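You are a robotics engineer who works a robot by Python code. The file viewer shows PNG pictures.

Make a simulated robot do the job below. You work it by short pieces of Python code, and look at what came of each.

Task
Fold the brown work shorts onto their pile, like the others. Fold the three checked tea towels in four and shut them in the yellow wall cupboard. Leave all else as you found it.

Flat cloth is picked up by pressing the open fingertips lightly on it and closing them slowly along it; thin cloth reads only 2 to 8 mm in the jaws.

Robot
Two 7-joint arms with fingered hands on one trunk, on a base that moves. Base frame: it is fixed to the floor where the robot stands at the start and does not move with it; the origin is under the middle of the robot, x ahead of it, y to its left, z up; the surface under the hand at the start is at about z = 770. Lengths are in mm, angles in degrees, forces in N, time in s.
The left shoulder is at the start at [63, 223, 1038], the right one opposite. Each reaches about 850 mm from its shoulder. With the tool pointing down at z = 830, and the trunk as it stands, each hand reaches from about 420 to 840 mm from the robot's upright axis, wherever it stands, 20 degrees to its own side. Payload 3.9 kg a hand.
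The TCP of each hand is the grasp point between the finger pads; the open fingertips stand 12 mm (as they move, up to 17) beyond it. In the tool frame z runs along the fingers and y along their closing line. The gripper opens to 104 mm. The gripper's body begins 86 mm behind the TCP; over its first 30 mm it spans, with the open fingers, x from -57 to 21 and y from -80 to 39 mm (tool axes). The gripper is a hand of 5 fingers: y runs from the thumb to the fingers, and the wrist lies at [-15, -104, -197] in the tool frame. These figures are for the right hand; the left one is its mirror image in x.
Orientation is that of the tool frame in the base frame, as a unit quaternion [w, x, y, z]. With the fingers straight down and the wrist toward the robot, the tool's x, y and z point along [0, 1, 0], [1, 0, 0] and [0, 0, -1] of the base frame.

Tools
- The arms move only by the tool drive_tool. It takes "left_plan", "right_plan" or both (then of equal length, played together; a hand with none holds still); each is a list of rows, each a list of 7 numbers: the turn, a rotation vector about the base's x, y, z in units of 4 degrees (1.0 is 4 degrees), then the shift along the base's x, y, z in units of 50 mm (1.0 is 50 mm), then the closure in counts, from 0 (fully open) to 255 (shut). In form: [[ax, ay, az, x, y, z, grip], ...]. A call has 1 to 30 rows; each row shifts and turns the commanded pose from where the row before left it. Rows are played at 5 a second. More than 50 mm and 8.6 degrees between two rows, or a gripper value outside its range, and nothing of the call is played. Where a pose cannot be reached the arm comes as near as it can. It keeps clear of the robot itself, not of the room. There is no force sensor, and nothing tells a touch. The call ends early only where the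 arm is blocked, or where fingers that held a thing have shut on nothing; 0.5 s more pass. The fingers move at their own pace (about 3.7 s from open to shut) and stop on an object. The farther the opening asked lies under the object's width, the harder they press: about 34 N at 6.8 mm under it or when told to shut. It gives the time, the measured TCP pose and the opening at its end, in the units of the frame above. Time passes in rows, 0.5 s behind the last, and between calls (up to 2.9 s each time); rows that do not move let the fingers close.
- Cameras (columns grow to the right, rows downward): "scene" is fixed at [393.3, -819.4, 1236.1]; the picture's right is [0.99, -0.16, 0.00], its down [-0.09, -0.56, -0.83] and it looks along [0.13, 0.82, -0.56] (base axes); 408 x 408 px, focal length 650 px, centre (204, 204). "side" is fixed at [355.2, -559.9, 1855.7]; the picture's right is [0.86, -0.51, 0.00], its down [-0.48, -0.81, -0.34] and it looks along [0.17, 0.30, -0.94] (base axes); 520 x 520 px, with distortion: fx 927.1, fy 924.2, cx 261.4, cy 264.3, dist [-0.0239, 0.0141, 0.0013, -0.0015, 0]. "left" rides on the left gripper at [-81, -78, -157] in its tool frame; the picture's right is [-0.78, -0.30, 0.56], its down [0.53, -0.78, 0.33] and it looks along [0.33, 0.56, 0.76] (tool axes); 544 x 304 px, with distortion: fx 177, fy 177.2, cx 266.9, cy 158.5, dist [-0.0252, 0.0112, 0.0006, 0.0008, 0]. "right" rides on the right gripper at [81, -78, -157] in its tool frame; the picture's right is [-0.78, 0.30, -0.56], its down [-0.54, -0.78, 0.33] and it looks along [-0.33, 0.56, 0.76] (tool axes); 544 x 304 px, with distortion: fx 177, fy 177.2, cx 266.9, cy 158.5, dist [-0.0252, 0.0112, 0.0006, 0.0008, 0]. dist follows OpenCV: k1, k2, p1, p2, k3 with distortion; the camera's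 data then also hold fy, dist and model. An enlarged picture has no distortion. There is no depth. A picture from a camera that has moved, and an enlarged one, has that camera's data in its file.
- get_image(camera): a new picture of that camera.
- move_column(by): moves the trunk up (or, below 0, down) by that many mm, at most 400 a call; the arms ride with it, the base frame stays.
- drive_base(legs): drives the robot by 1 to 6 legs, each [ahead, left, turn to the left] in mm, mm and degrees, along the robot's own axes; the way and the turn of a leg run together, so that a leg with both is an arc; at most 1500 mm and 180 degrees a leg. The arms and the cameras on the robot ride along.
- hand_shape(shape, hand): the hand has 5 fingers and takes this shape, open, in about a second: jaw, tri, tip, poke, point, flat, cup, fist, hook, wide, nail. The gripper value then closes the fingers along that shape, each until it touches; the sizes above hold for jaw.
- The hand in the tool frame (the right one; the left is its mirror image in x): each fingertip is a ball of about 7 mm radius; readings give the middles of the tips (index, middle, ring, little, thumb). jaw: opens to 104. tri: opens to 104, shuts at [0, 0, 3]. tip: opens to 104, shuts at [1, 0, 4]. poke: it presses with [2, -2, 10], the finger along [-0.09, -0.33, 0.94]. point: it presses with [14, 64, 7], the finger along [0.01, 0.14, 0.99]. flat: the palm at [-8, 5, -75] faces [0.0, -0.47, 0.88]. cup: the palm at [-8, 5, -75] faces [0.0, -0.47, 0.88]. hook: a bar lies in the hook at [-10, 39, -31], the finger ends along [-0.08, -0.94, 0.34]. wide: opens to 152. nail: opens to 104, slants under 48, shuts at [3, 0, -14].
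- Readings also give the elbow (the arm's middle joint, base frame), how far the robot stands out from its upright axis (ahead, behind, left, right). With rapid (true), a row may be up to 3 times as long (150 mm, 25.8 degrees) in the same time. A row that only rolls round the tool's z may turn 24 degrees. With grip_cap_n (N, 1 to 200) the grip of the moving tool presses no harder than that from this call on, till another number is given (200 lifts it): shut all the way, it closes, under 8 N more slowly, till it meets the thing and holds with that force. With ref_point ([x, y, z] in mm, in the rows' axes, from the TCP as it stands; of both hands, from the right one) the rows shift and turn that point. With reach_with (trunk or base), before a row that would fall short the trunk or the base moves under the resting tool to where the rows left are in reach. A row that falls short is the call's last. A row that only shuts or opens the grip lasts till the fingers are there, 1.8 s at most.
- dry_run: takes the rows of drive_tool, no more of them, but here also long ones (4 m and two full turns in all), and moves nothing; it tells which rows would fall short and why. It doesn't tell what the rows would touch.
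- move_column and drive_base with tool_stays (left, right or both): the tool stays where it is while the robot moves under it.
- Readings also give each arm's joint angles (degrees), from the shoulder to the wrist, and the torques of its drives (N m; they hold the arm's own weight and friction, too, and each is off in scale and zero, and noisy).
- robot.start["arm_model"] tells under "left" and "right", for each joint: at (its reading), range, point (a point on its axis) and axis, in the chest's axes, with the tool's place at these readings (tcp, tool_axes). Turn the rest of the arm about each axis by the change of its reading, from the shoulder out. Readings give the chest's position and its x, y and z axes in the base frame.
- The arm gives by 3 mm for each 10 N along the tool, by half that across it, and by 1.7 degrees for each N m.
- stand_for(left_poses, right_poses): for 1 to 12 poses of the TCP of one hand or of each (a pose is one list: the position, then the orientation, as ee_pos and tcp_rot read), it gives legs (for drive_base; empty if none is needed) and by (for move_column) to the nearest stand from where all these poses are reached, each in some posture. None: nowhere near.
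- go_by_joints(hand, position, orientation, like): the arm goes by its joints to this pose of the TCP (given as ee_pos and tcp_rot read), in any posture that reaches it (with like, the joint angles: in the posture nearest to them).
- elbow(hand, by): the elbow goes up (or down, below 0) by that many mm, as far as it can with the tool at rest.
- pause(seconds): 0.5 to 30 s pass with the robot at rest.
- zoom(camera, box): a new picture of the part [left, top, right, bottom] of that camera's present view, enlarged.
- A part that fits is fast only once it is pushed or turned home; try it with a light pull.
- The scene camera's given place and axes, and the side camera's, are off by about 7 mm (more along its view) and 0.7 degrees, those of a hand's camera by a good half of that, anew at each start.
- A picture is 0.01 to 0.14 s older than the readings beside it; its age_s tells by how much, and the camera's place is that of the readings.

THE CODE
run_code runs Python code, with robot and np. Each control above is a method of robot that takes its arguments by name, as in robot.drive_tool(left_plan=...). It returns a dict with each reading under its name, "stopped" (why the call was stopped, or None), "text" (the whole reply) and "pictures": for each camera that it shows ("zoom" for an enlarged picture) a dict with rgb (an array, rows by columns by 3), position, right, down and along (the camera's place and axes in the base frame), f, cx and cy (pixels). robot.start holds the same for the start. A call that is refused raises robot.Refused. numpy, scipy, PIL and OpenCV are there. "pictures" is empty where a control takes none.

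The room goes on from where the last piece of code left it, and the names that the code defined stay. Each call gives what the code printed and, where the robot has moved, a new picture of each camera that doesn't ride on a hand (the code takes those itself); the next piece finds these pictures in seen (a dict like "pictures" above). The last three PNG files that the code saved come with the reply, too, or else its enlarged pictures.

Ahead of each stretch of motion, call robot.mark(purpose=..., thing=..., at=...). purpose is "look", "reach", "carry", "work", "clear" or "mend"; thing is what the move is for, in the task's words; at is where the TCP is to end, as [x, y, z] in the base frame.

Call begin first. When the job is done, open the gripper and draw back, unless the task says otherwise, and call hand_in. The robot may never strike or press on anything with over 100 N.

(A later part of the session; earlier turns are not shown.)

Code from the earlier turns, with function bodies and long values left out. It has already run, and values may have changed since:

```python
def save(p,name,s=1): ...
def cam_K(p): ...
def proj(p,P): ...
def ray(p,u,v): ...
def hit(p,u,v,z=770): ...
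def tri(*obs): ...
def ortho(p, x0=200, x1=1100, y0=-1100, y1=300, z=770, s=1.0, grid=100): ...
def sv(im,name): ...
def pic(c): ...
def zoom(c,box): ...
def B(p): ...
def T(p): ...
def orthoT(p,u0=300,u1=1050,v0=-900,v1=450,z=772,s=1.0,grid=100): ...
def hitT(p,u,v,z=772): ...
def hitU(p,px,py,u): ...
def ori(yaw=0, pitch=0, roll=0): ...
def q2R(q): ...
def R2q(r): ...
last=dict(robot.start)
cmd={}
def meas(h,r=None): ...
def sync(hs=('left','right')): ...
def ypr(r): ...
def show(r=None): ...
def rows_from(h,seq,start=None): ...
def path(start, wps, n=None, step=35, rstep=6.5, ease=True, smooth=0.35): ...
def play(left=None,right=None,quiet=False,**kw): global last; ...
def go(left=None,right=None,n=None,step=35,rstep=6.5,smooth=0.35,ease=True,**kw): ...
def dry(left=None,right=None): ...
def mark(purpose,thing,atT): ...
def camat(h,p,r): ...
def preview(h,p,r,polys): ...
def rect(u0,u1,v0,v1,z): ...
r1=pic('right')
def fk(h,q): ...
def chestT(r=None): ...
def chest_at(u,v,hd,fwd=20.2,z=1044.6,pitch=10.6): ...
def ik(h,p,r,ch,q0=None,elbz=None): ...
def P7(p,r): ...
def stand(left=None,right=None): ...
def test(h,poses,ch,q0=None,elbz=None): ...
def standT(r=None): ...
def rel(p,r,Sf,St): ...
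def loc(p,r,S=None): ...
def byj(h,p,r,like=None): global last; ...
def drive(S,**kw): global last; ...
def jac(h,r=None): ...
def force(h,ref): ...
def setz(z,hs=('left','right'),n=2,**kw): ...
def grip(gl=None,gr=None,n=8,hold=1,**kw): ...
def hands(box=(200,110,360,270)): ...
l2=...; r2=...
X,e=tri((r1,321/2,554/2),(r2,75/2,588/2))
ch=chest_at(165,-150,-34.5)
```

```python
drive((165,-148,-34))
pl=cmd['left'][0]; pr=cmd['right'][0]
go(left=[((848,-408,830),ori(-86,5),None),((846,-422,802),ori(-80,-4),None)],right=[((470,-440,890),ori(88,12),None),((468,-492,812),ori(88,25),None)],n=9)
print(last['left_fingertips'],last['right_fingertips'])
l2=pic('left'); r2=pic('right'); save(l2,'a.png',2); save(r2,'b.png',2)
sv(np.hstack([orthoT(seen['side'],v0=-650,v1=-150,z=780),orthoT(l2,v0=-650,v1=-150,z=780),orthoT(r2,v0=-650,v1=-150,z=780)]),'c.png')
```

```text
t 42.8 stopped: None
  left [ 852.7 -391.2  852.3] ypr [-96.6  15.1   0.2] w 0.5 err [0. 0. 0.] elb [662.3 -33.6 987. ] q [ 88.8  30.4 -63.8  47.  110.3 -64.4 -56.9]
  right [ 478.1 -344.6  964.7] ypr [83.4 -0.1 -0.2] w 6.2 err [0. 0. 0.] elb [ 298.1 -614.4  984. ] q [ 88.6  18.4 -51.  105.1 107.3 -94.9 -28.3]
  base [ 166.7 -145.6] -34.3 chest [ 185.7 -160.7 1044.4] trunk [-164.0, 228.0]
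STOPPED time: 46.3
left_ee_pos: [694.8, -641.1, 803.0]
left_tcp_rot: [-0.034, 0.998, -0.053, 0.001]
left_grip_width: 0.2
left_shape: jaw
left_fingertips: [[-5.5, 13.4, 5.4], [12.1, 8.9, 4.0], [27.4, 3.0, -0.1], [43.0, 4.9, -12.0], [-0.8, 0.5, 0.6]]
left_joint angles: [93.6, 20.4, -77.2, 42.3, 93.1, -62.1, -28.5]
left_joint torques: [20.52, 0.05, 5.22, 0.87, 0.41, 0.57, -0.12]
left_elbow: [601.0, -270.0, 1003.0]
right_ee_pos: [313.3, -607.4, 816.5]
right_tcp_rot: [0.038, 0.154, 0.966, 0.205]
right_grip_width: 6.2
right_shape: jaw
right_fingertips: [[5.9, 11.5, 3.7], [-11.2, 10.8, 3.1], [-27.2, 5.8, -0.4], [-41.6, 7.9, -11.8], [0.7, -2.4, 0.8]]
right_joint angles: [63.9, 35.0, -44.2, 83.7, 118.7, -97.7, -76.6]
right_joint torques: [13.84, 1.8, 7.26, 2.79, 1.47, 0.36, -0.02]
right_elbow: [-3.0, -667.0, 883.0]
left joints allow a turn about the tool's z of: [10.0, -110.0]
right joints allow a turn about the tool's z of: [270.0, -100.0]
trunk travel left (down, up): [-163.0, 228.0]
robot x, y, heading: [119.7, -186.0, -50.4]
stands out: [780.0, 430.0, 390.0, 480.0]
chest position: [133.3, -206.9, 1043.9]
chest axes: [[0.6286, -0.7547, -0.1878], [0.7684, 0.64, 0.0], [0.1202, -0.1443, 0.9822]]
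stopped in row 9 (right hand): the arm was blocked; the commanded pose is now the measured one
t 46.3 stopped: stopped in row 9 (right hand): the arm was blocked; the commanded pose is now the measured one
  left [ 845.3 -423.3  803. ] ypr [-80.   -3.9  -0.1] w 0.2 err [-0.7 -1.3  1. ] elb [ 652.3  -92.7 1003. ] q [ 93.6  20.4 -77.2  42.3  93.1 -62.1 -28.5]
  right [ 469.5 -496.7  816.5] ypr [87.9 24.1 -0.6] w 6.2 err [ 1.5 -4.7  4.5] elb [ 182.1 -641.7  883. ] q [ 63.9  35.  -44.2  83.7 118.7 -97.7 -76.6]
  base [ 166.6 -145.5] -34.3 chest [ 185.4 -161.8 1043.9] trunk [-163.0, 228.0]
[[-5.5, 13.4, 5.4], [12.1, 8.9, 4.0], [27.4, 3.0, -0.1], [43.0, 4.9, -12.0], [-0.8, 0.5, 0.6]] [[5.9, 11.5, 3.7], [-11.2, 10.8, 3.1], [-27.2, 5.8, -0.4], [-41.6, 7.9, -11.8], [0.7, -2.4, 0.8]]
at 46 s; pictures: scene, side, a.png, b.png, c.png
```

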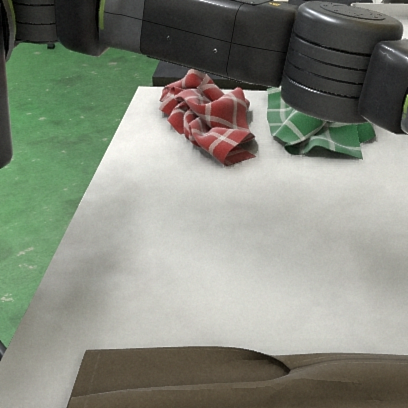

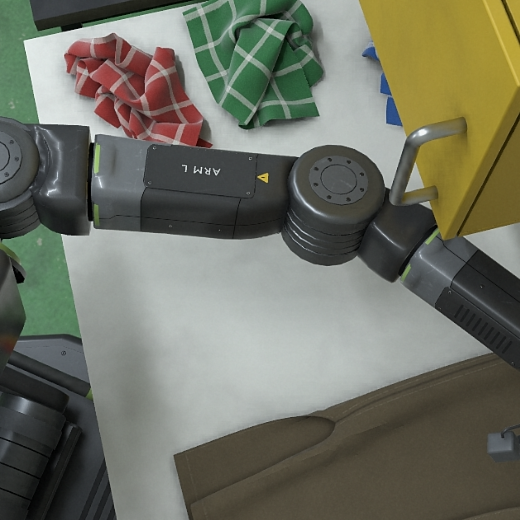

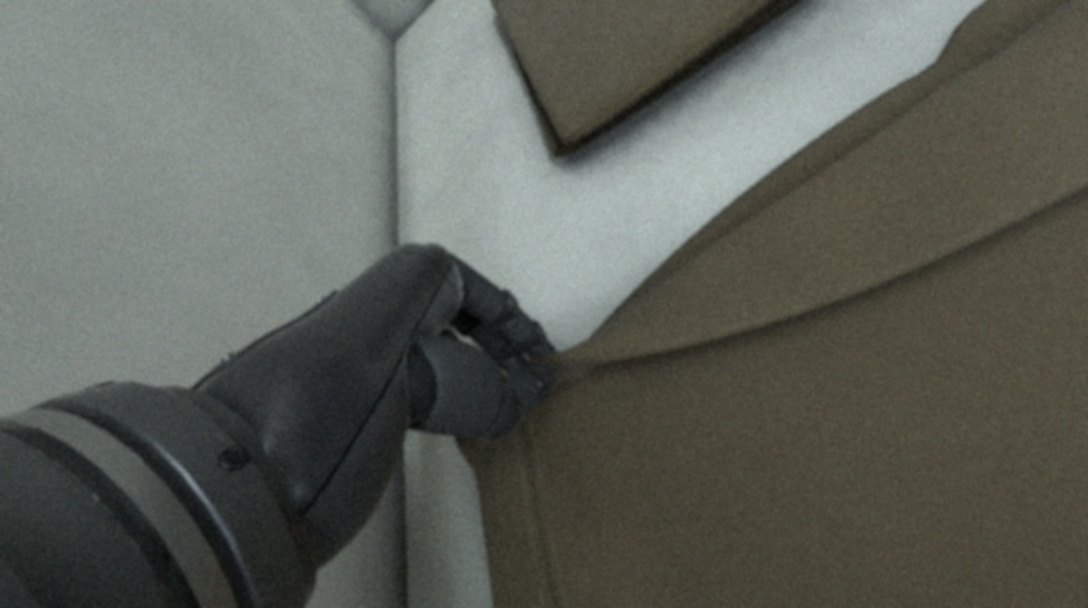

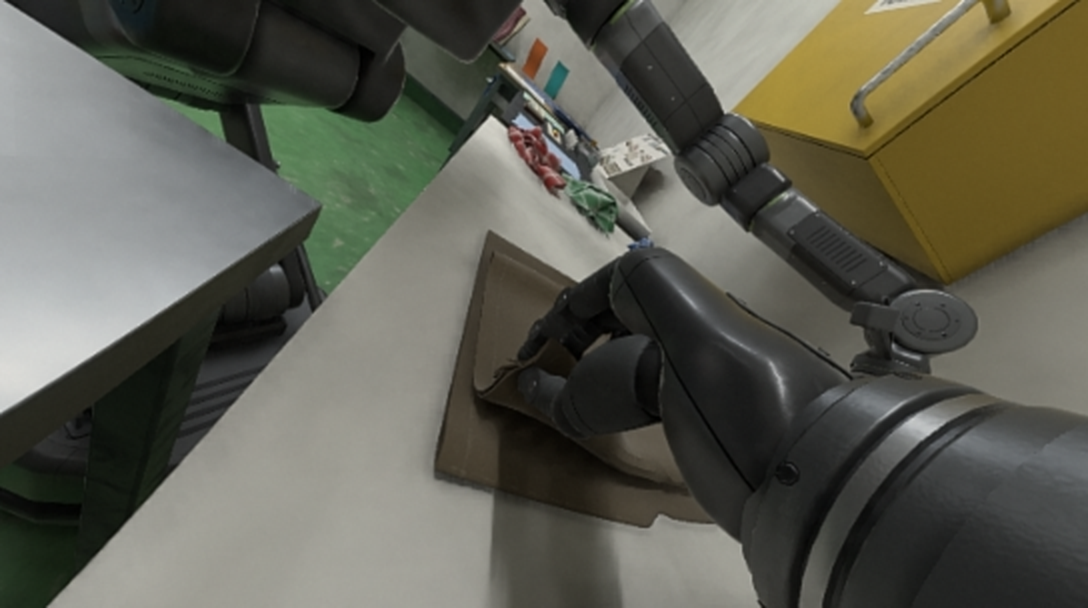

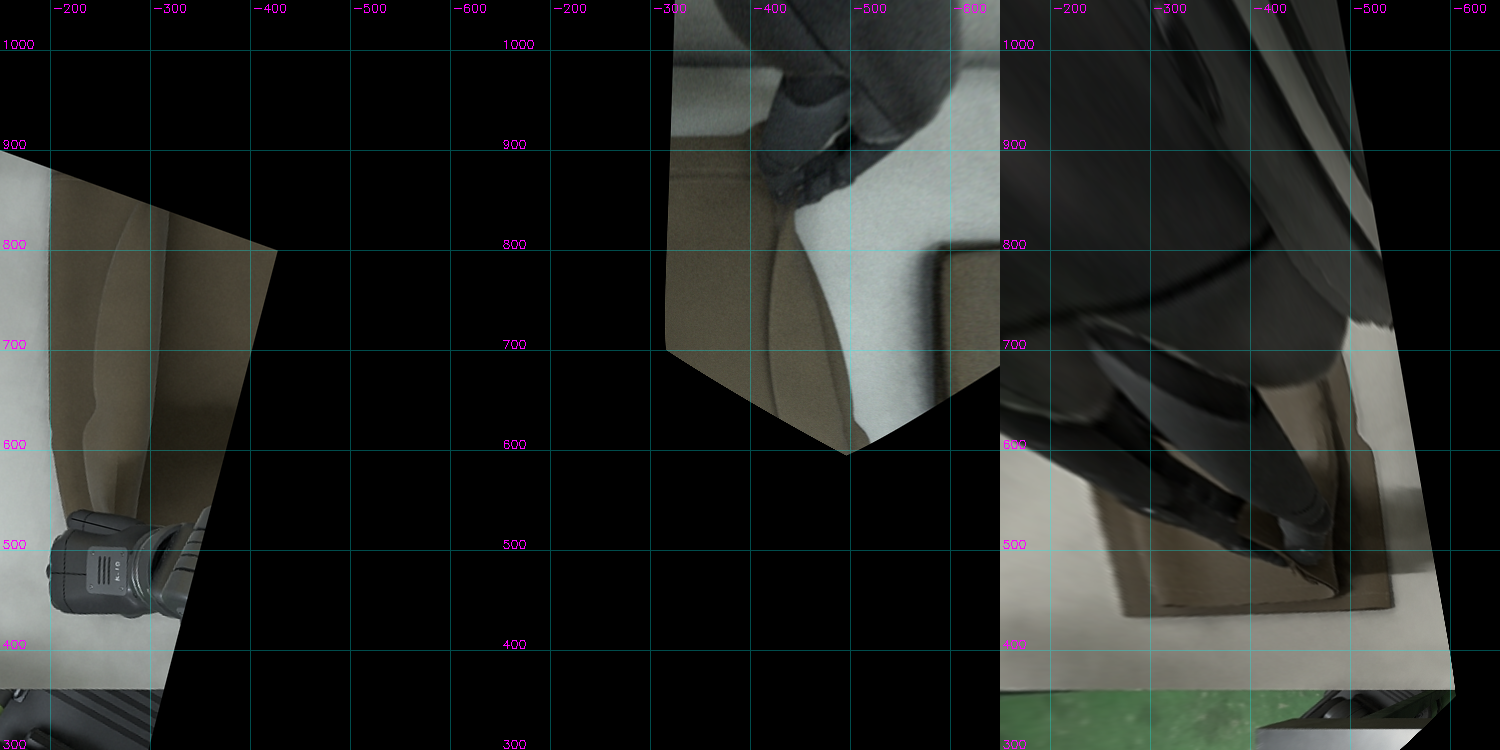

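```python
za=zoom('side',[160,330,400,520]); save(za,'a.png',1.6)
zb=zoom('right',[180,90,380,280]); save(zb,'b.png',2)
zc=zoom('right',[0,0,200,120]); save(zc,'c.png',2)
```

```text
at 46 s; pictures: a.png, b.png, c.png
```

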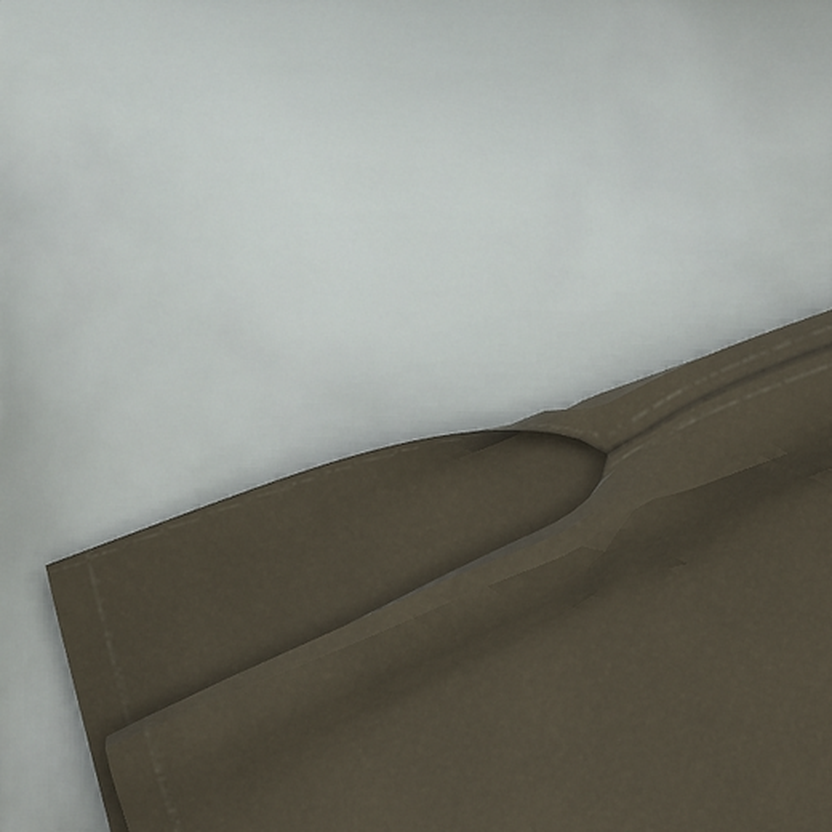

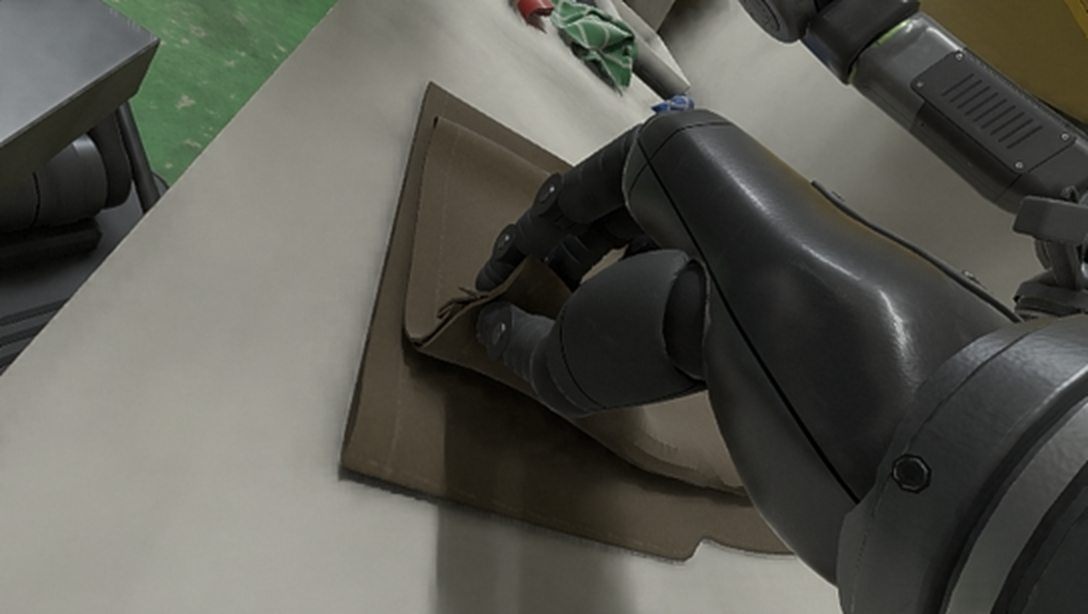

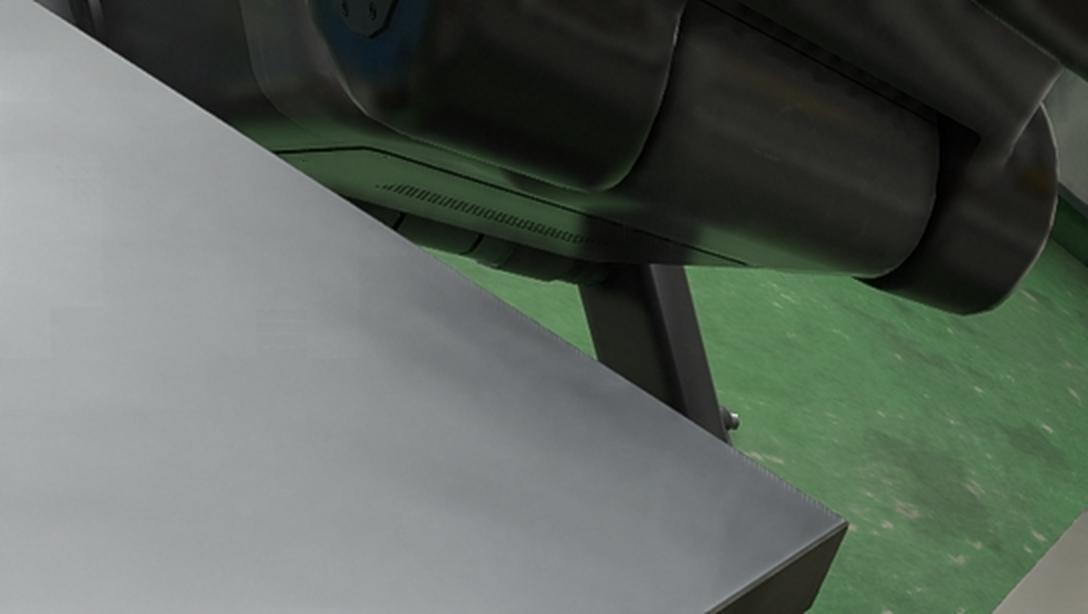

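```python
def segd(p,a,b):
    t=np.clip((p-a)@(b-a)/((b-a)@(b-a)),0,1); return np.linalg.norm(p-a-t*(b-a))
def camgap(h,q):
    t,Rm,pts=fk(h,q); c=t+Rm@np.array([81 if h=='right' else -81,-78,-157])
    return segd(c,pts[4],pts[5])
for q in ([63.9,35,-44.2,83.7,118.7,-97.7,-76.6],[88.6,18.5,-50.9,105.1,107.4,-94.9,-28.3],[74.1,.5,-74,105.8,79.2,-75.9,-19.6]): print(camgap('right',q))
print(camgap('left',[89.4,30.3,-71.3,37.2,109.3,-78.1,-74.2]))
def test(h,poses,ch=None,q0=None,elbz=None):
    ch=ch or chestT(); q=q0 if q0 is not None else last[h+'_joint angles']
    for x in poses:
        p,r=x[:2]
        q,e,pts=ik(h,p,r,ch,q,elbz); print('  ',h,np.array(p),'e',round(e,1),'q',q,'elb',pts[3],'wr',pts[5],'cam',round(camgap(h,q)))
test('right',[((468,-430,862),ori(80,8)),((468,-455,802),ori(75,10)),((468,-500,802),ori(65,10)),((468,-560,850),ori(50,10))])
```

```text
39.86705911163152
93.83682338666468
105.02836207361383
70.14793273263585
   right [ 468 -430  862] e 0.0 q [ 70.3  34.  -47.6 105.1 106.3 -89.7 -48.3] elb [ 202.7 -647.2  907.6] wr [ 460.1 -561.4 1042.8] cam 78
   right [ 468 -455  802] e 0.0 q [ 62.1  38.3 -47.5 103.2 103.  -84.1 -55.1] elb [ 164.9 -646.3  881.9] wr [ 447.  -591.3  978.1] cam 77
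   right [ 468 -500  802] e 0.0 q [ 60.3  43.6 -44.4 102.2 102.5 -80.6 -53. ] elb [ 135.2 -655.8  888.6] wr [ 423.7 -630.6  978.1] cam 82
   right [ 468 -560  850] e 0.0 q [ 63.2  50.1 -39.6 101.8 102.9 -78.6 -43.5] elb [ 109.1 -670.8  916. ] wr [ 391.4 -674.6 1026.1] cam 91
at 46 s; pictures: none, as the robot has not moved
```

```python
mark('work','brown shorts: line up the legs',(466,-462,803))
go(left=[((845,-392,830),ori(-82,0),None),((845,-385,828),None,None),((845,-416,797),ori(-80,-4),None)],
   right=[((466,-420,885),ori(82,8),None),((463,-375,890),ori(82,8),None),((461,-458,803),ori(80,12),None)],n=13)
l2=pic('left'); r2=pic('right'); s2=pic('side'); save(l2,'a.png',2); save(r2,'b.png',2)
sv(np.hstack([orthoT(s2,v0=-650,v1=-150,z=780),orthoT(l2,v0=-650,v1=-150,z=780),orthoT(r2,v0=-650,v1=-150,z=780)]),'c.png')
```

```text
t 50.0 stopped: None
  left [ 845.9 -414.9  795.3] ypr [-80.   -4.1   0. ] w 0.2 err [ 0.9  1.1 -1.7] elb [653.9 -83.9 997. ] q [ 92.4  21.9 -76.5  44.1  92.1 -61.9 -28.4]
  right [ 462.  -456.9  802.9] ypr [80.2 11.7 -0.1] w 6.0 err [ 1.   1.1 -0.1] elb [ 165.1 -647.6  885. ] q [ 63.   38.1 -48.4 101.1 106.9 -86.4 -60.5]
  base [ 166.7 -145.5] -34.3 chest [ 185.2 -161.8 1044.2] trunk [-163.0, 228.0]
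at 50 s; pictures: scene, side, a.png, b.png, c.png
```

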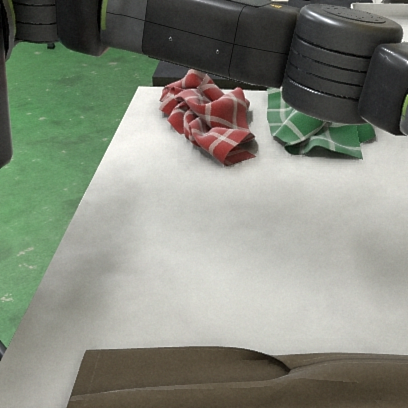

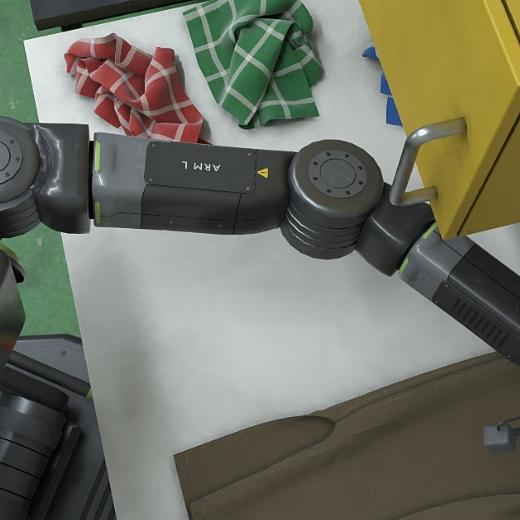

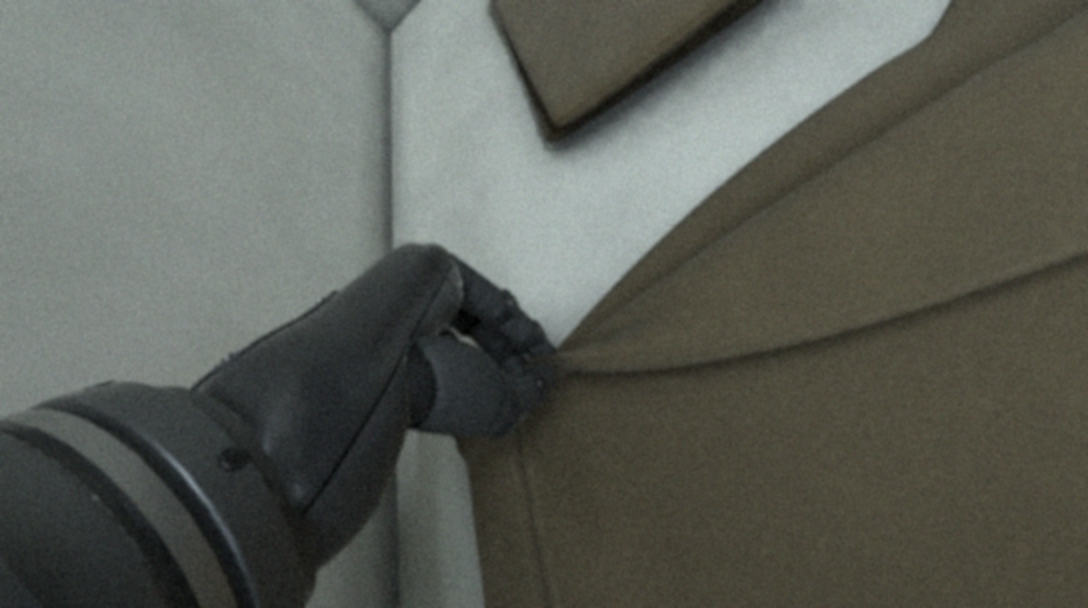

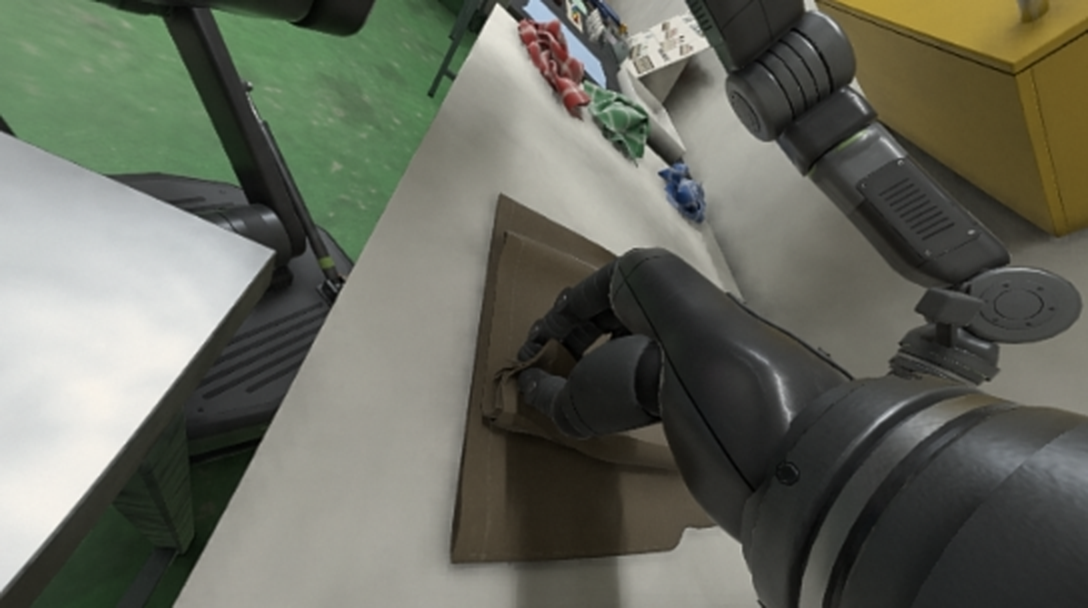

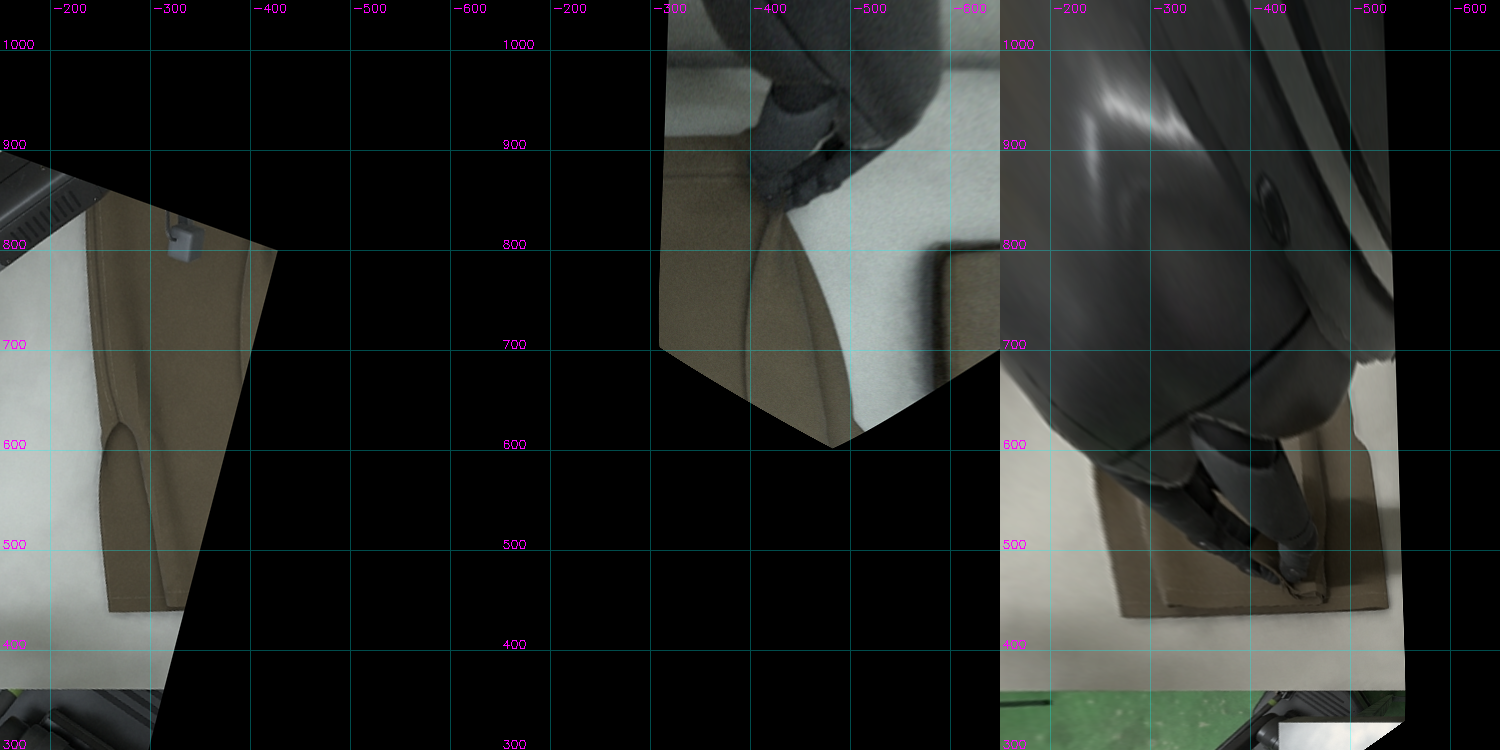

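```python
wR=[((472,-370,930),ori(82,4),None),((484,-255,1008),ori(85,0),None)]
wL=[((835,-385,835),ori(-84,8),None),((812,-335,858),ori(-88,15),None)]
test('right',wR); test('left',wL)
mark('mend','brown shorts: line up the legs',(464,-448,800))
go(left=wL,right=wR,n=11)
l2=pic('left'); r2=pic('right'); s2=pic('side'); save(l2,'a.png',2); save(r2,'b.png',2)
sv(np.hstack([orthoT(s2,v0=-650,v1=-150,z=780),orthoT(l2,v0=-650,v1=-150,z=780),orthoT(r2,v0=-650,v1=-150,z=780)]),'c.png')
```

```text
   right [ 472 -370  930] e 0.0 q [ 82.5  25.7 -51.1 107.6 108.  -90.7 -34.3] elb [ 262.1 -635.4  955.3] wr [ 470.5 -488.8 1119.5] cam 91
   right [ 484 -255 1008] e 0.0 q [ 97.5   6.5 -54.5 101.4 108.2 -90.4 -19.4] elb [ 352.9 -566.9 1030.9] wr [ 489.9 -360.3 1205.2] cam 101
   left [ 835 -385  835] e 0.0 q [ 88.8  35.8 -70.6  63.8  96.3 -56.1 -29.6] elb [667.4  -3.5 985.7] wr [ 836.3 -253.3 1015.8] cam 106
   left [ 812 -335  858] e 0.0 q [ 84.   48.2 -65.4  78.5 103.  -53.6 -34. ] elb [659.3  69.3 977.5] wr [ 821.7 -182.7 1021.5] cam 106
t 53.4 stopped: None
  left [ 812.5 -333.8  857.2] ypr [-87.8  15.    0.1] w 0.2 err [ 0.5  1.2 -0.8] elb [656.1  70.7 979. ] q [ 84.2  48.6 -65.7  78.9 103.  -53.4 -33.7]
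  right [ 484.3 -254.  1008. ] ypr [84.8 -0.   0.1] w 6.0 err [0.3 1.  0. ] elb [ 352.3 -564.4 1029. ] q [ 97.3   5.8 -53.8 101.2 107.7 -91.1 -18.7]
  base [ 166.7 -145.5] -34.3 chest [ 186.3 -160.4 1043.5] trunk [-163.0, 228.0]
at 54 s; pictures: scene, side, a.png, b.png, c.png
```

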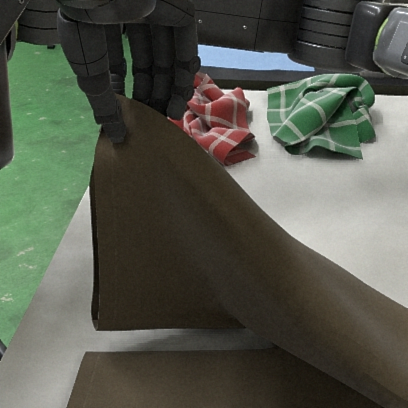

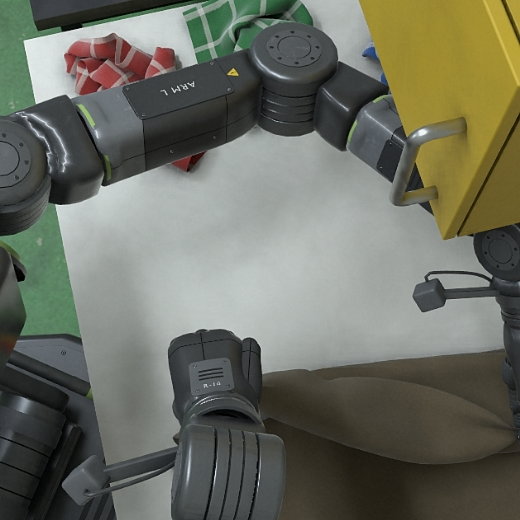

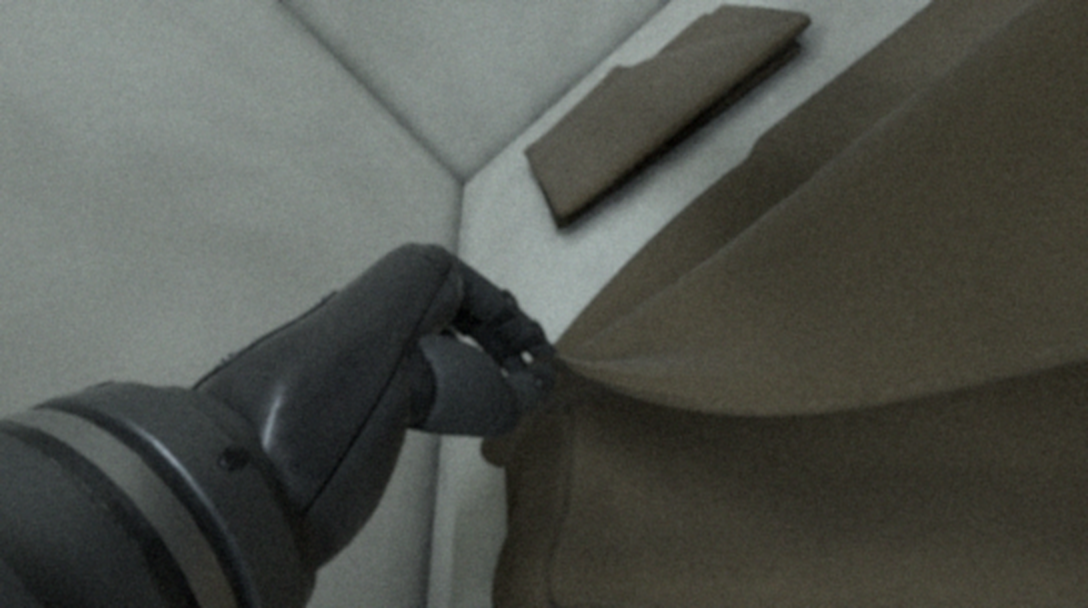

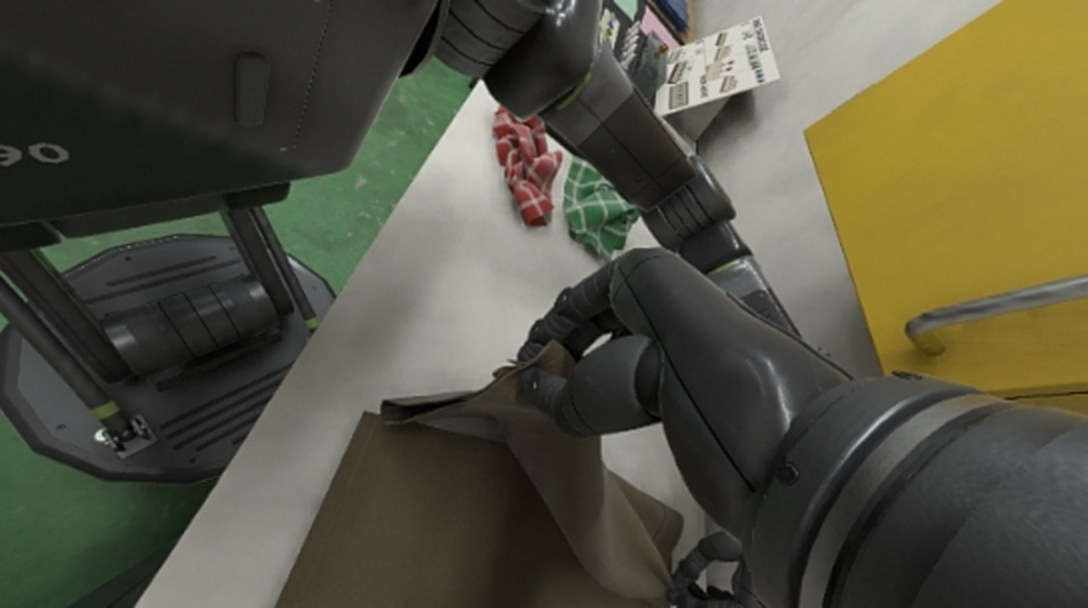

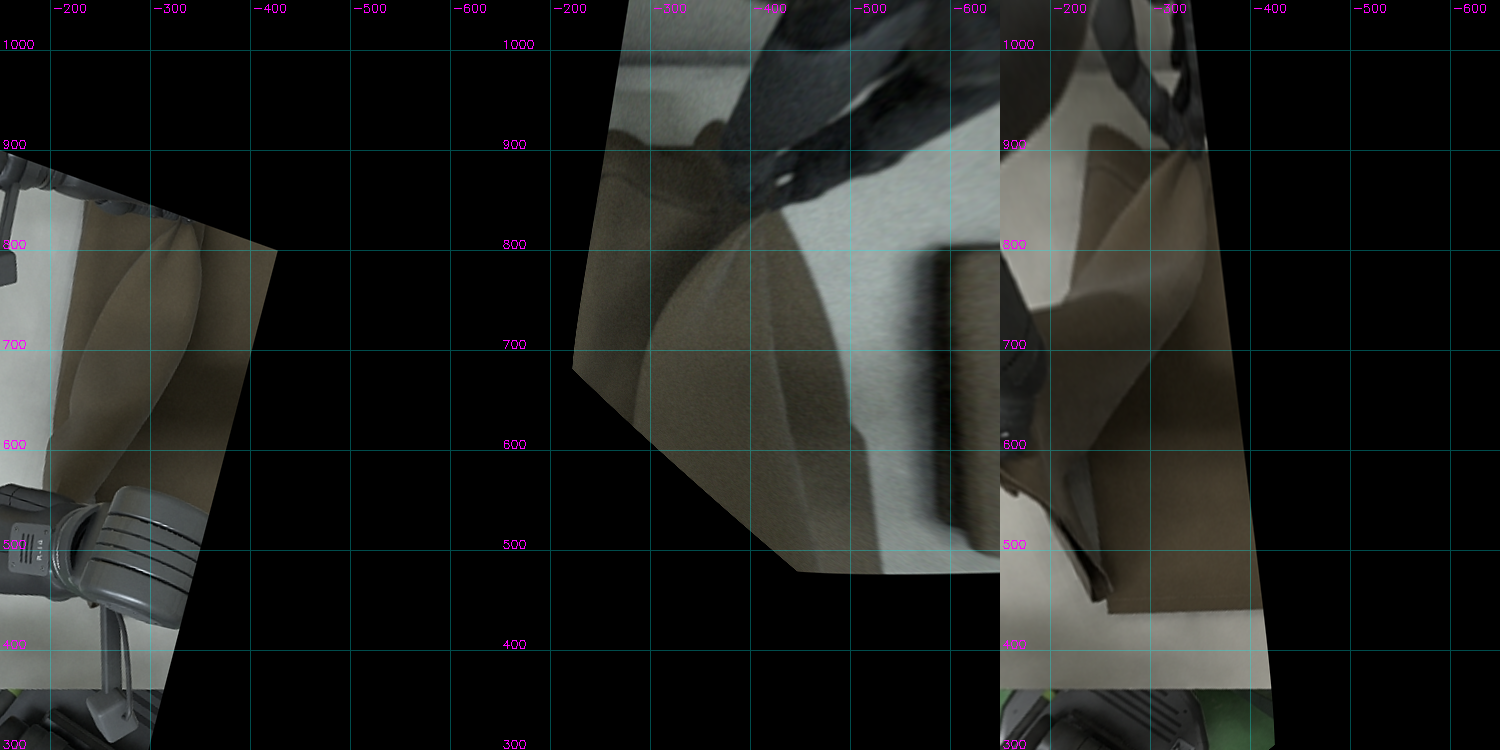

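```python
wR=[((466,-268,978),ori(85,0),None),((462,-365,895),ori(84,6),None),((461,-440,808),ori(82,12),None)]
wL=[((826,-352,852),ori(-86,12),None),((843,-392,828),ori(-83,5),None),((846,-419,797),ori(-80,-4),None)]
go(left=wL,right=wR,n=13)
def three(v0=-650,v1=-150,z=780,u0=350,u1=1000):
    global l2,r2,s2
    l2=pic('left'); r2=pic('right'); s2=pic('side'); save(l2,'a.png',2); save(r2,'b.png',2)
    sv(np.hstack([orthoT(p,u0,u1,v0,v1,z) for p in (s2,l2,r2)]),'c.png')
three()
```

```text
t 58.0 stopped: None
  left [ 846.9 -418.2  795.8] ypr [-79.9  -4.2  -0.1] w 0.2 err [ 0.9  0.8 -1.2] elb [652.7 -90.5 996. ] q [ 92.3  20.8 -75.1  42.5  91.1 -62.7 -28.8]
  right [ 461.  -439.1  808.5] ypr [82.1 11.8  0.1] w 6.0 err [0.  0.9 0.5] elb [ 174.7 -644.9  884. ] q [ 63.9  36.6 -49.2 102.7 106.9 -86.6 -58.6]
  base [ 166.7 -145.5] -34.3 chest [ 185.5 -162.  1043.2] trunk [-163.0, 228.0]
at 58 s; pictures: scene, side, a.png, b.png, c.png
```

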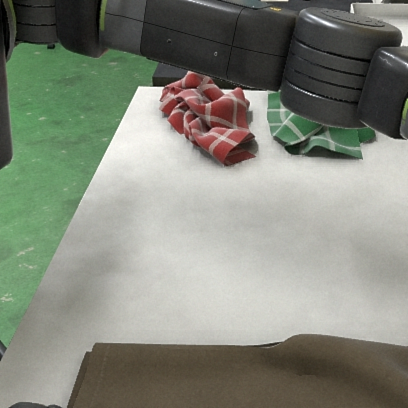

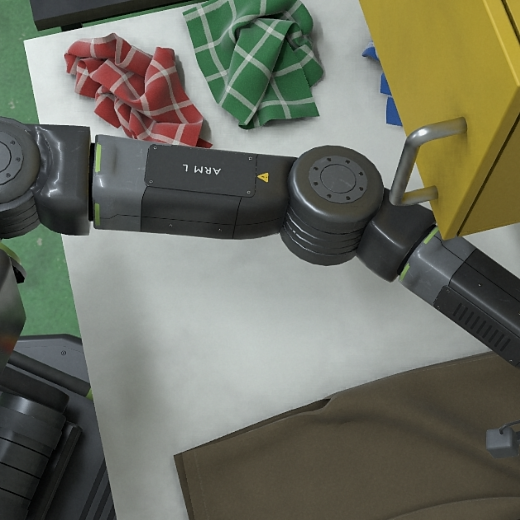

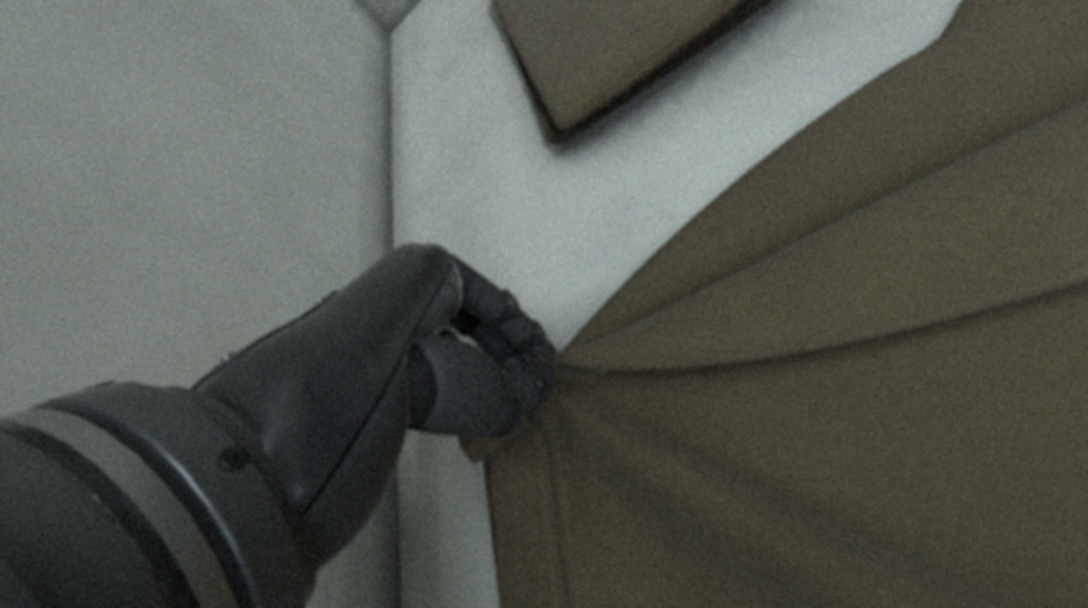

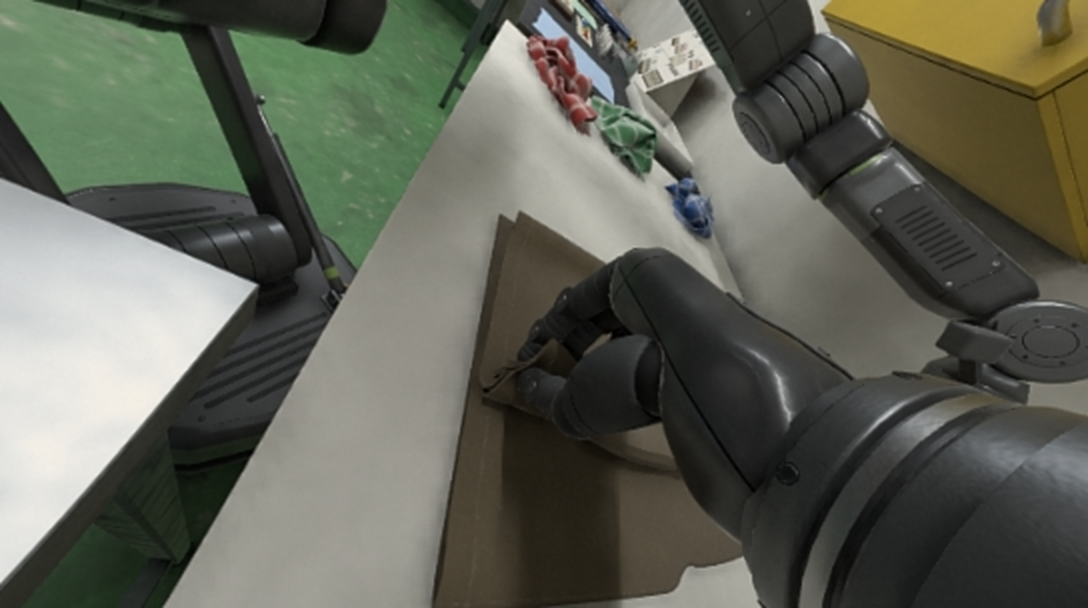

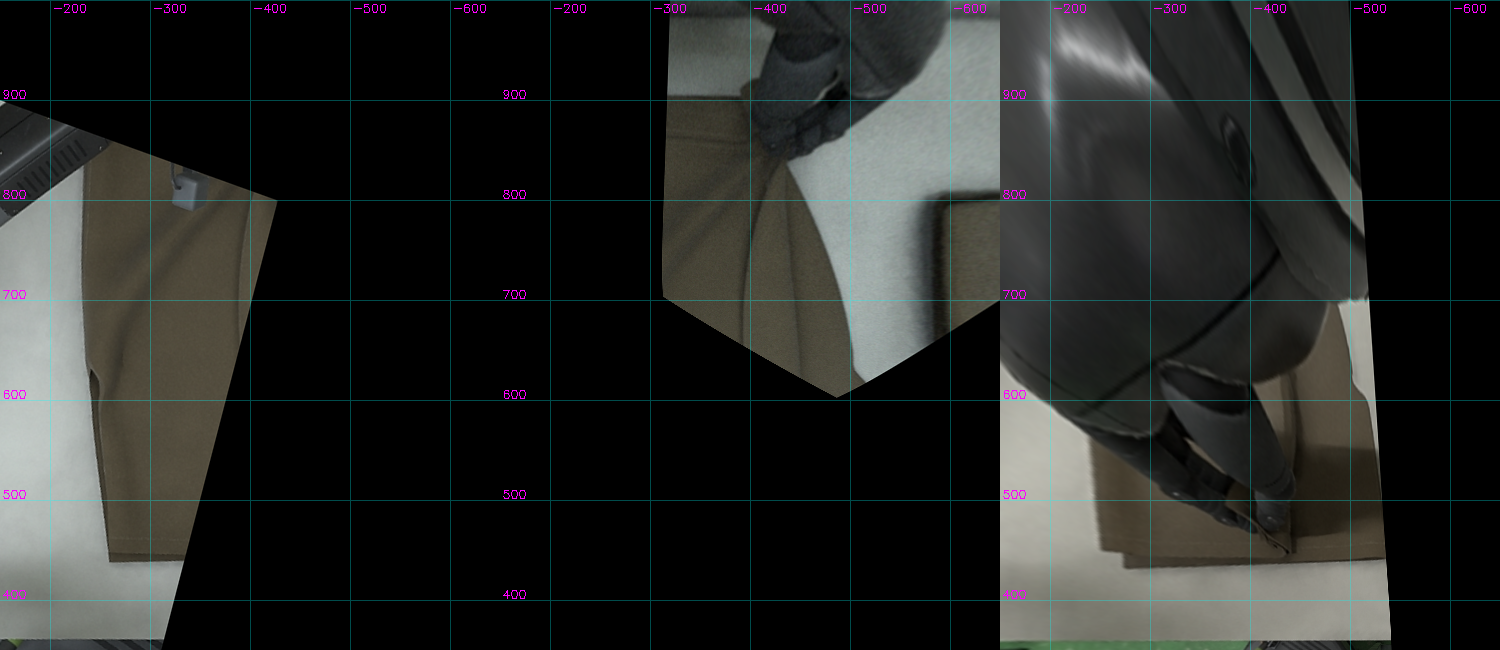

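```python
mark('clear','brown shorts',(470,-490,860))
go(left=[((846,-421,794),None,200)],right=[((461,-444,800),None,165)],n=3,quiet=True)
grip(170,150,n=2,hold=1,quiet=True)
go(left=[((842,-455,800),None,170),((790,-455,850),ori(-80,5),170)],right=[((461,-500,797),ori(78,6),150),((470,-515,860),ori(72,4),150)],n=8)
three()
```

```text
t 62.4 stopped: None
  left [ 790.7 -453.7  849.3] ypr [-79.9   5.    0. ] w 36.0 err [ 0.7  1.3 -0.7] elb [ 662.8  -53.3 1007. ] q [ 93.9  27.5 -76.6  65.1  87.8 -55.3 -11.5]
  right [ 470.2 -514.7  859.9] ypr [72.2  4.  -0.1] w 42.0 err [ 0.2  0.3 -0.1] elb [ 170.6 -666.9  930. ] q [ 73.1  40.8 -47.6  98.4 106.  -91.5 -52.5]
  base [ 166.7 -145.5] -34.3 chest [ 185.2 -161.9 1044.1] trunk [-163.0, 228.0]
at 62 s; pictures: scene, side, a.png, b.png, c.png
```

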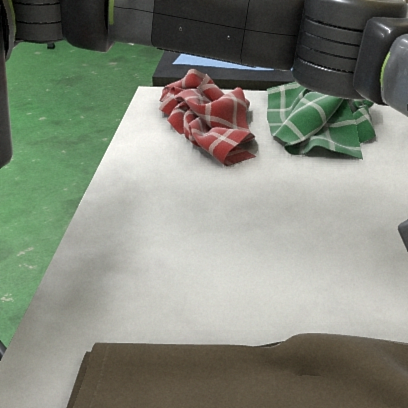

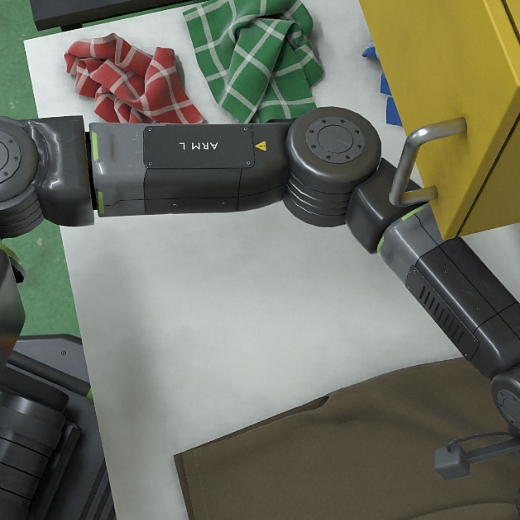

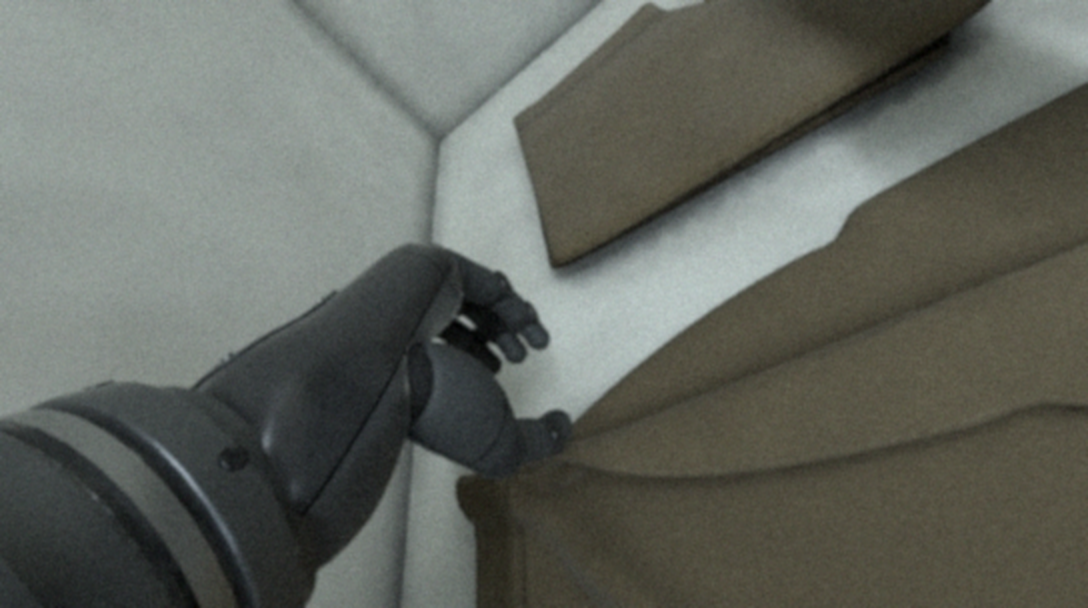

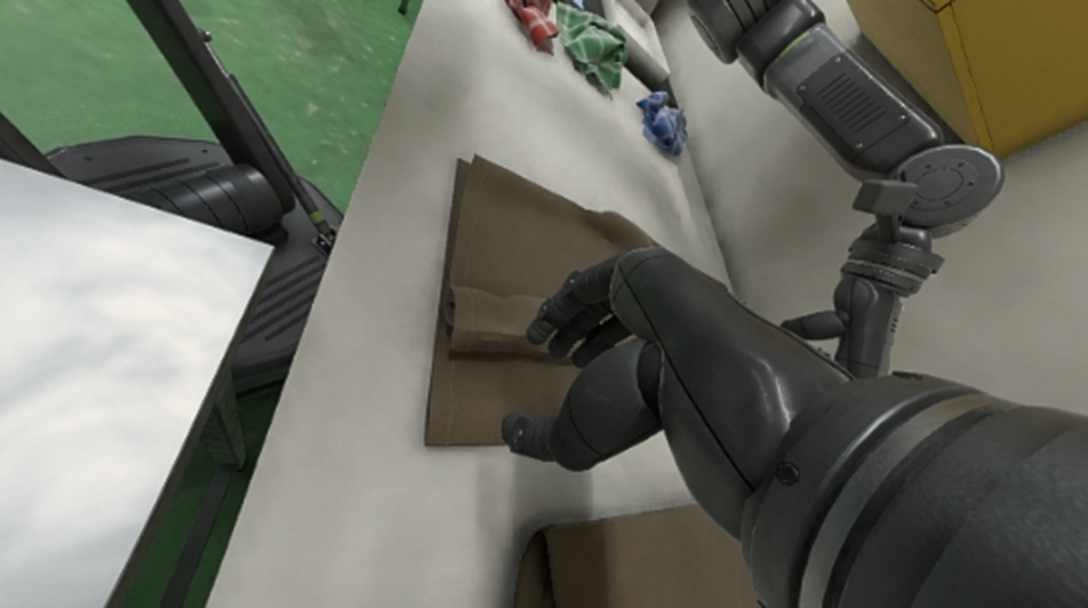

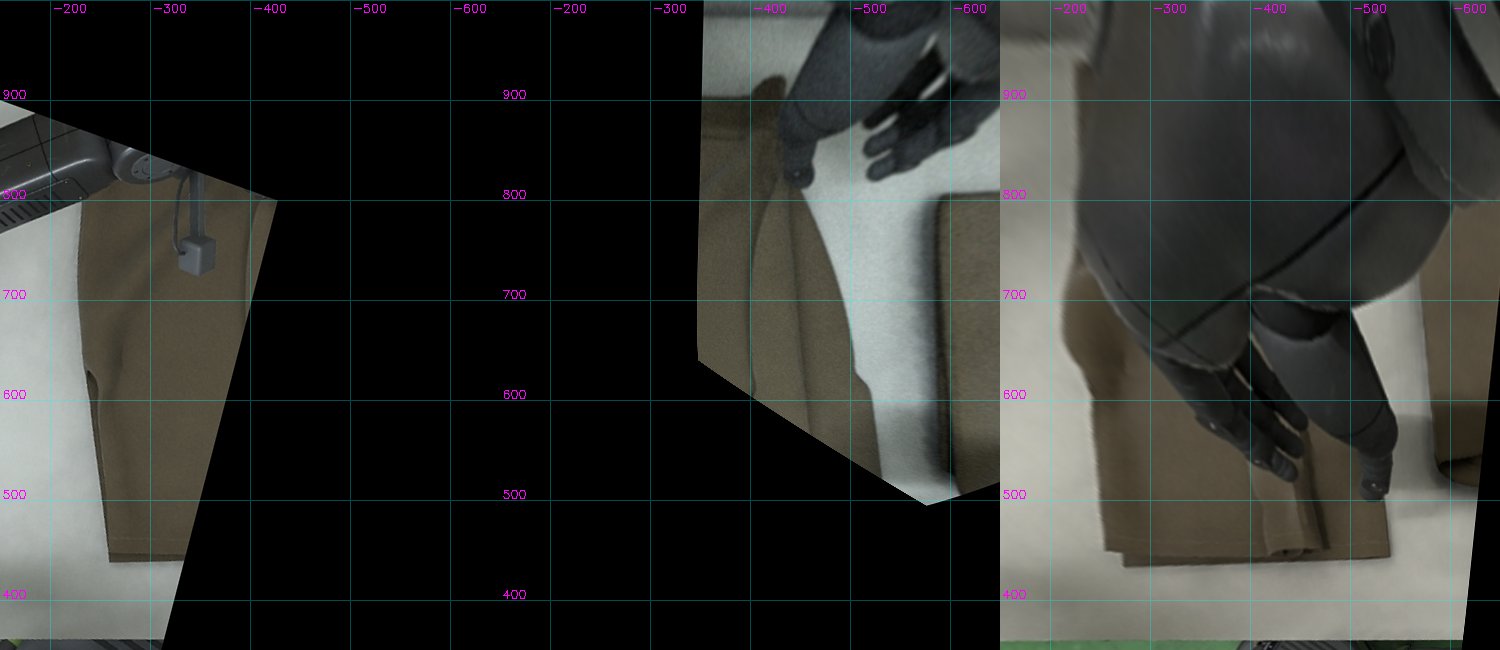

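```python
zb=zoom('right',[195,115,305,225]); save(zb,'a.png',2)
za=zoom('left',[220,120,544,300]); save(za,'b.png',2)
zc=zoom('side',[400,420,520,520]); save(zc,'c.png',1.3)
```

```text
at 62 s; pictures: a.png, b.png, c.png
```

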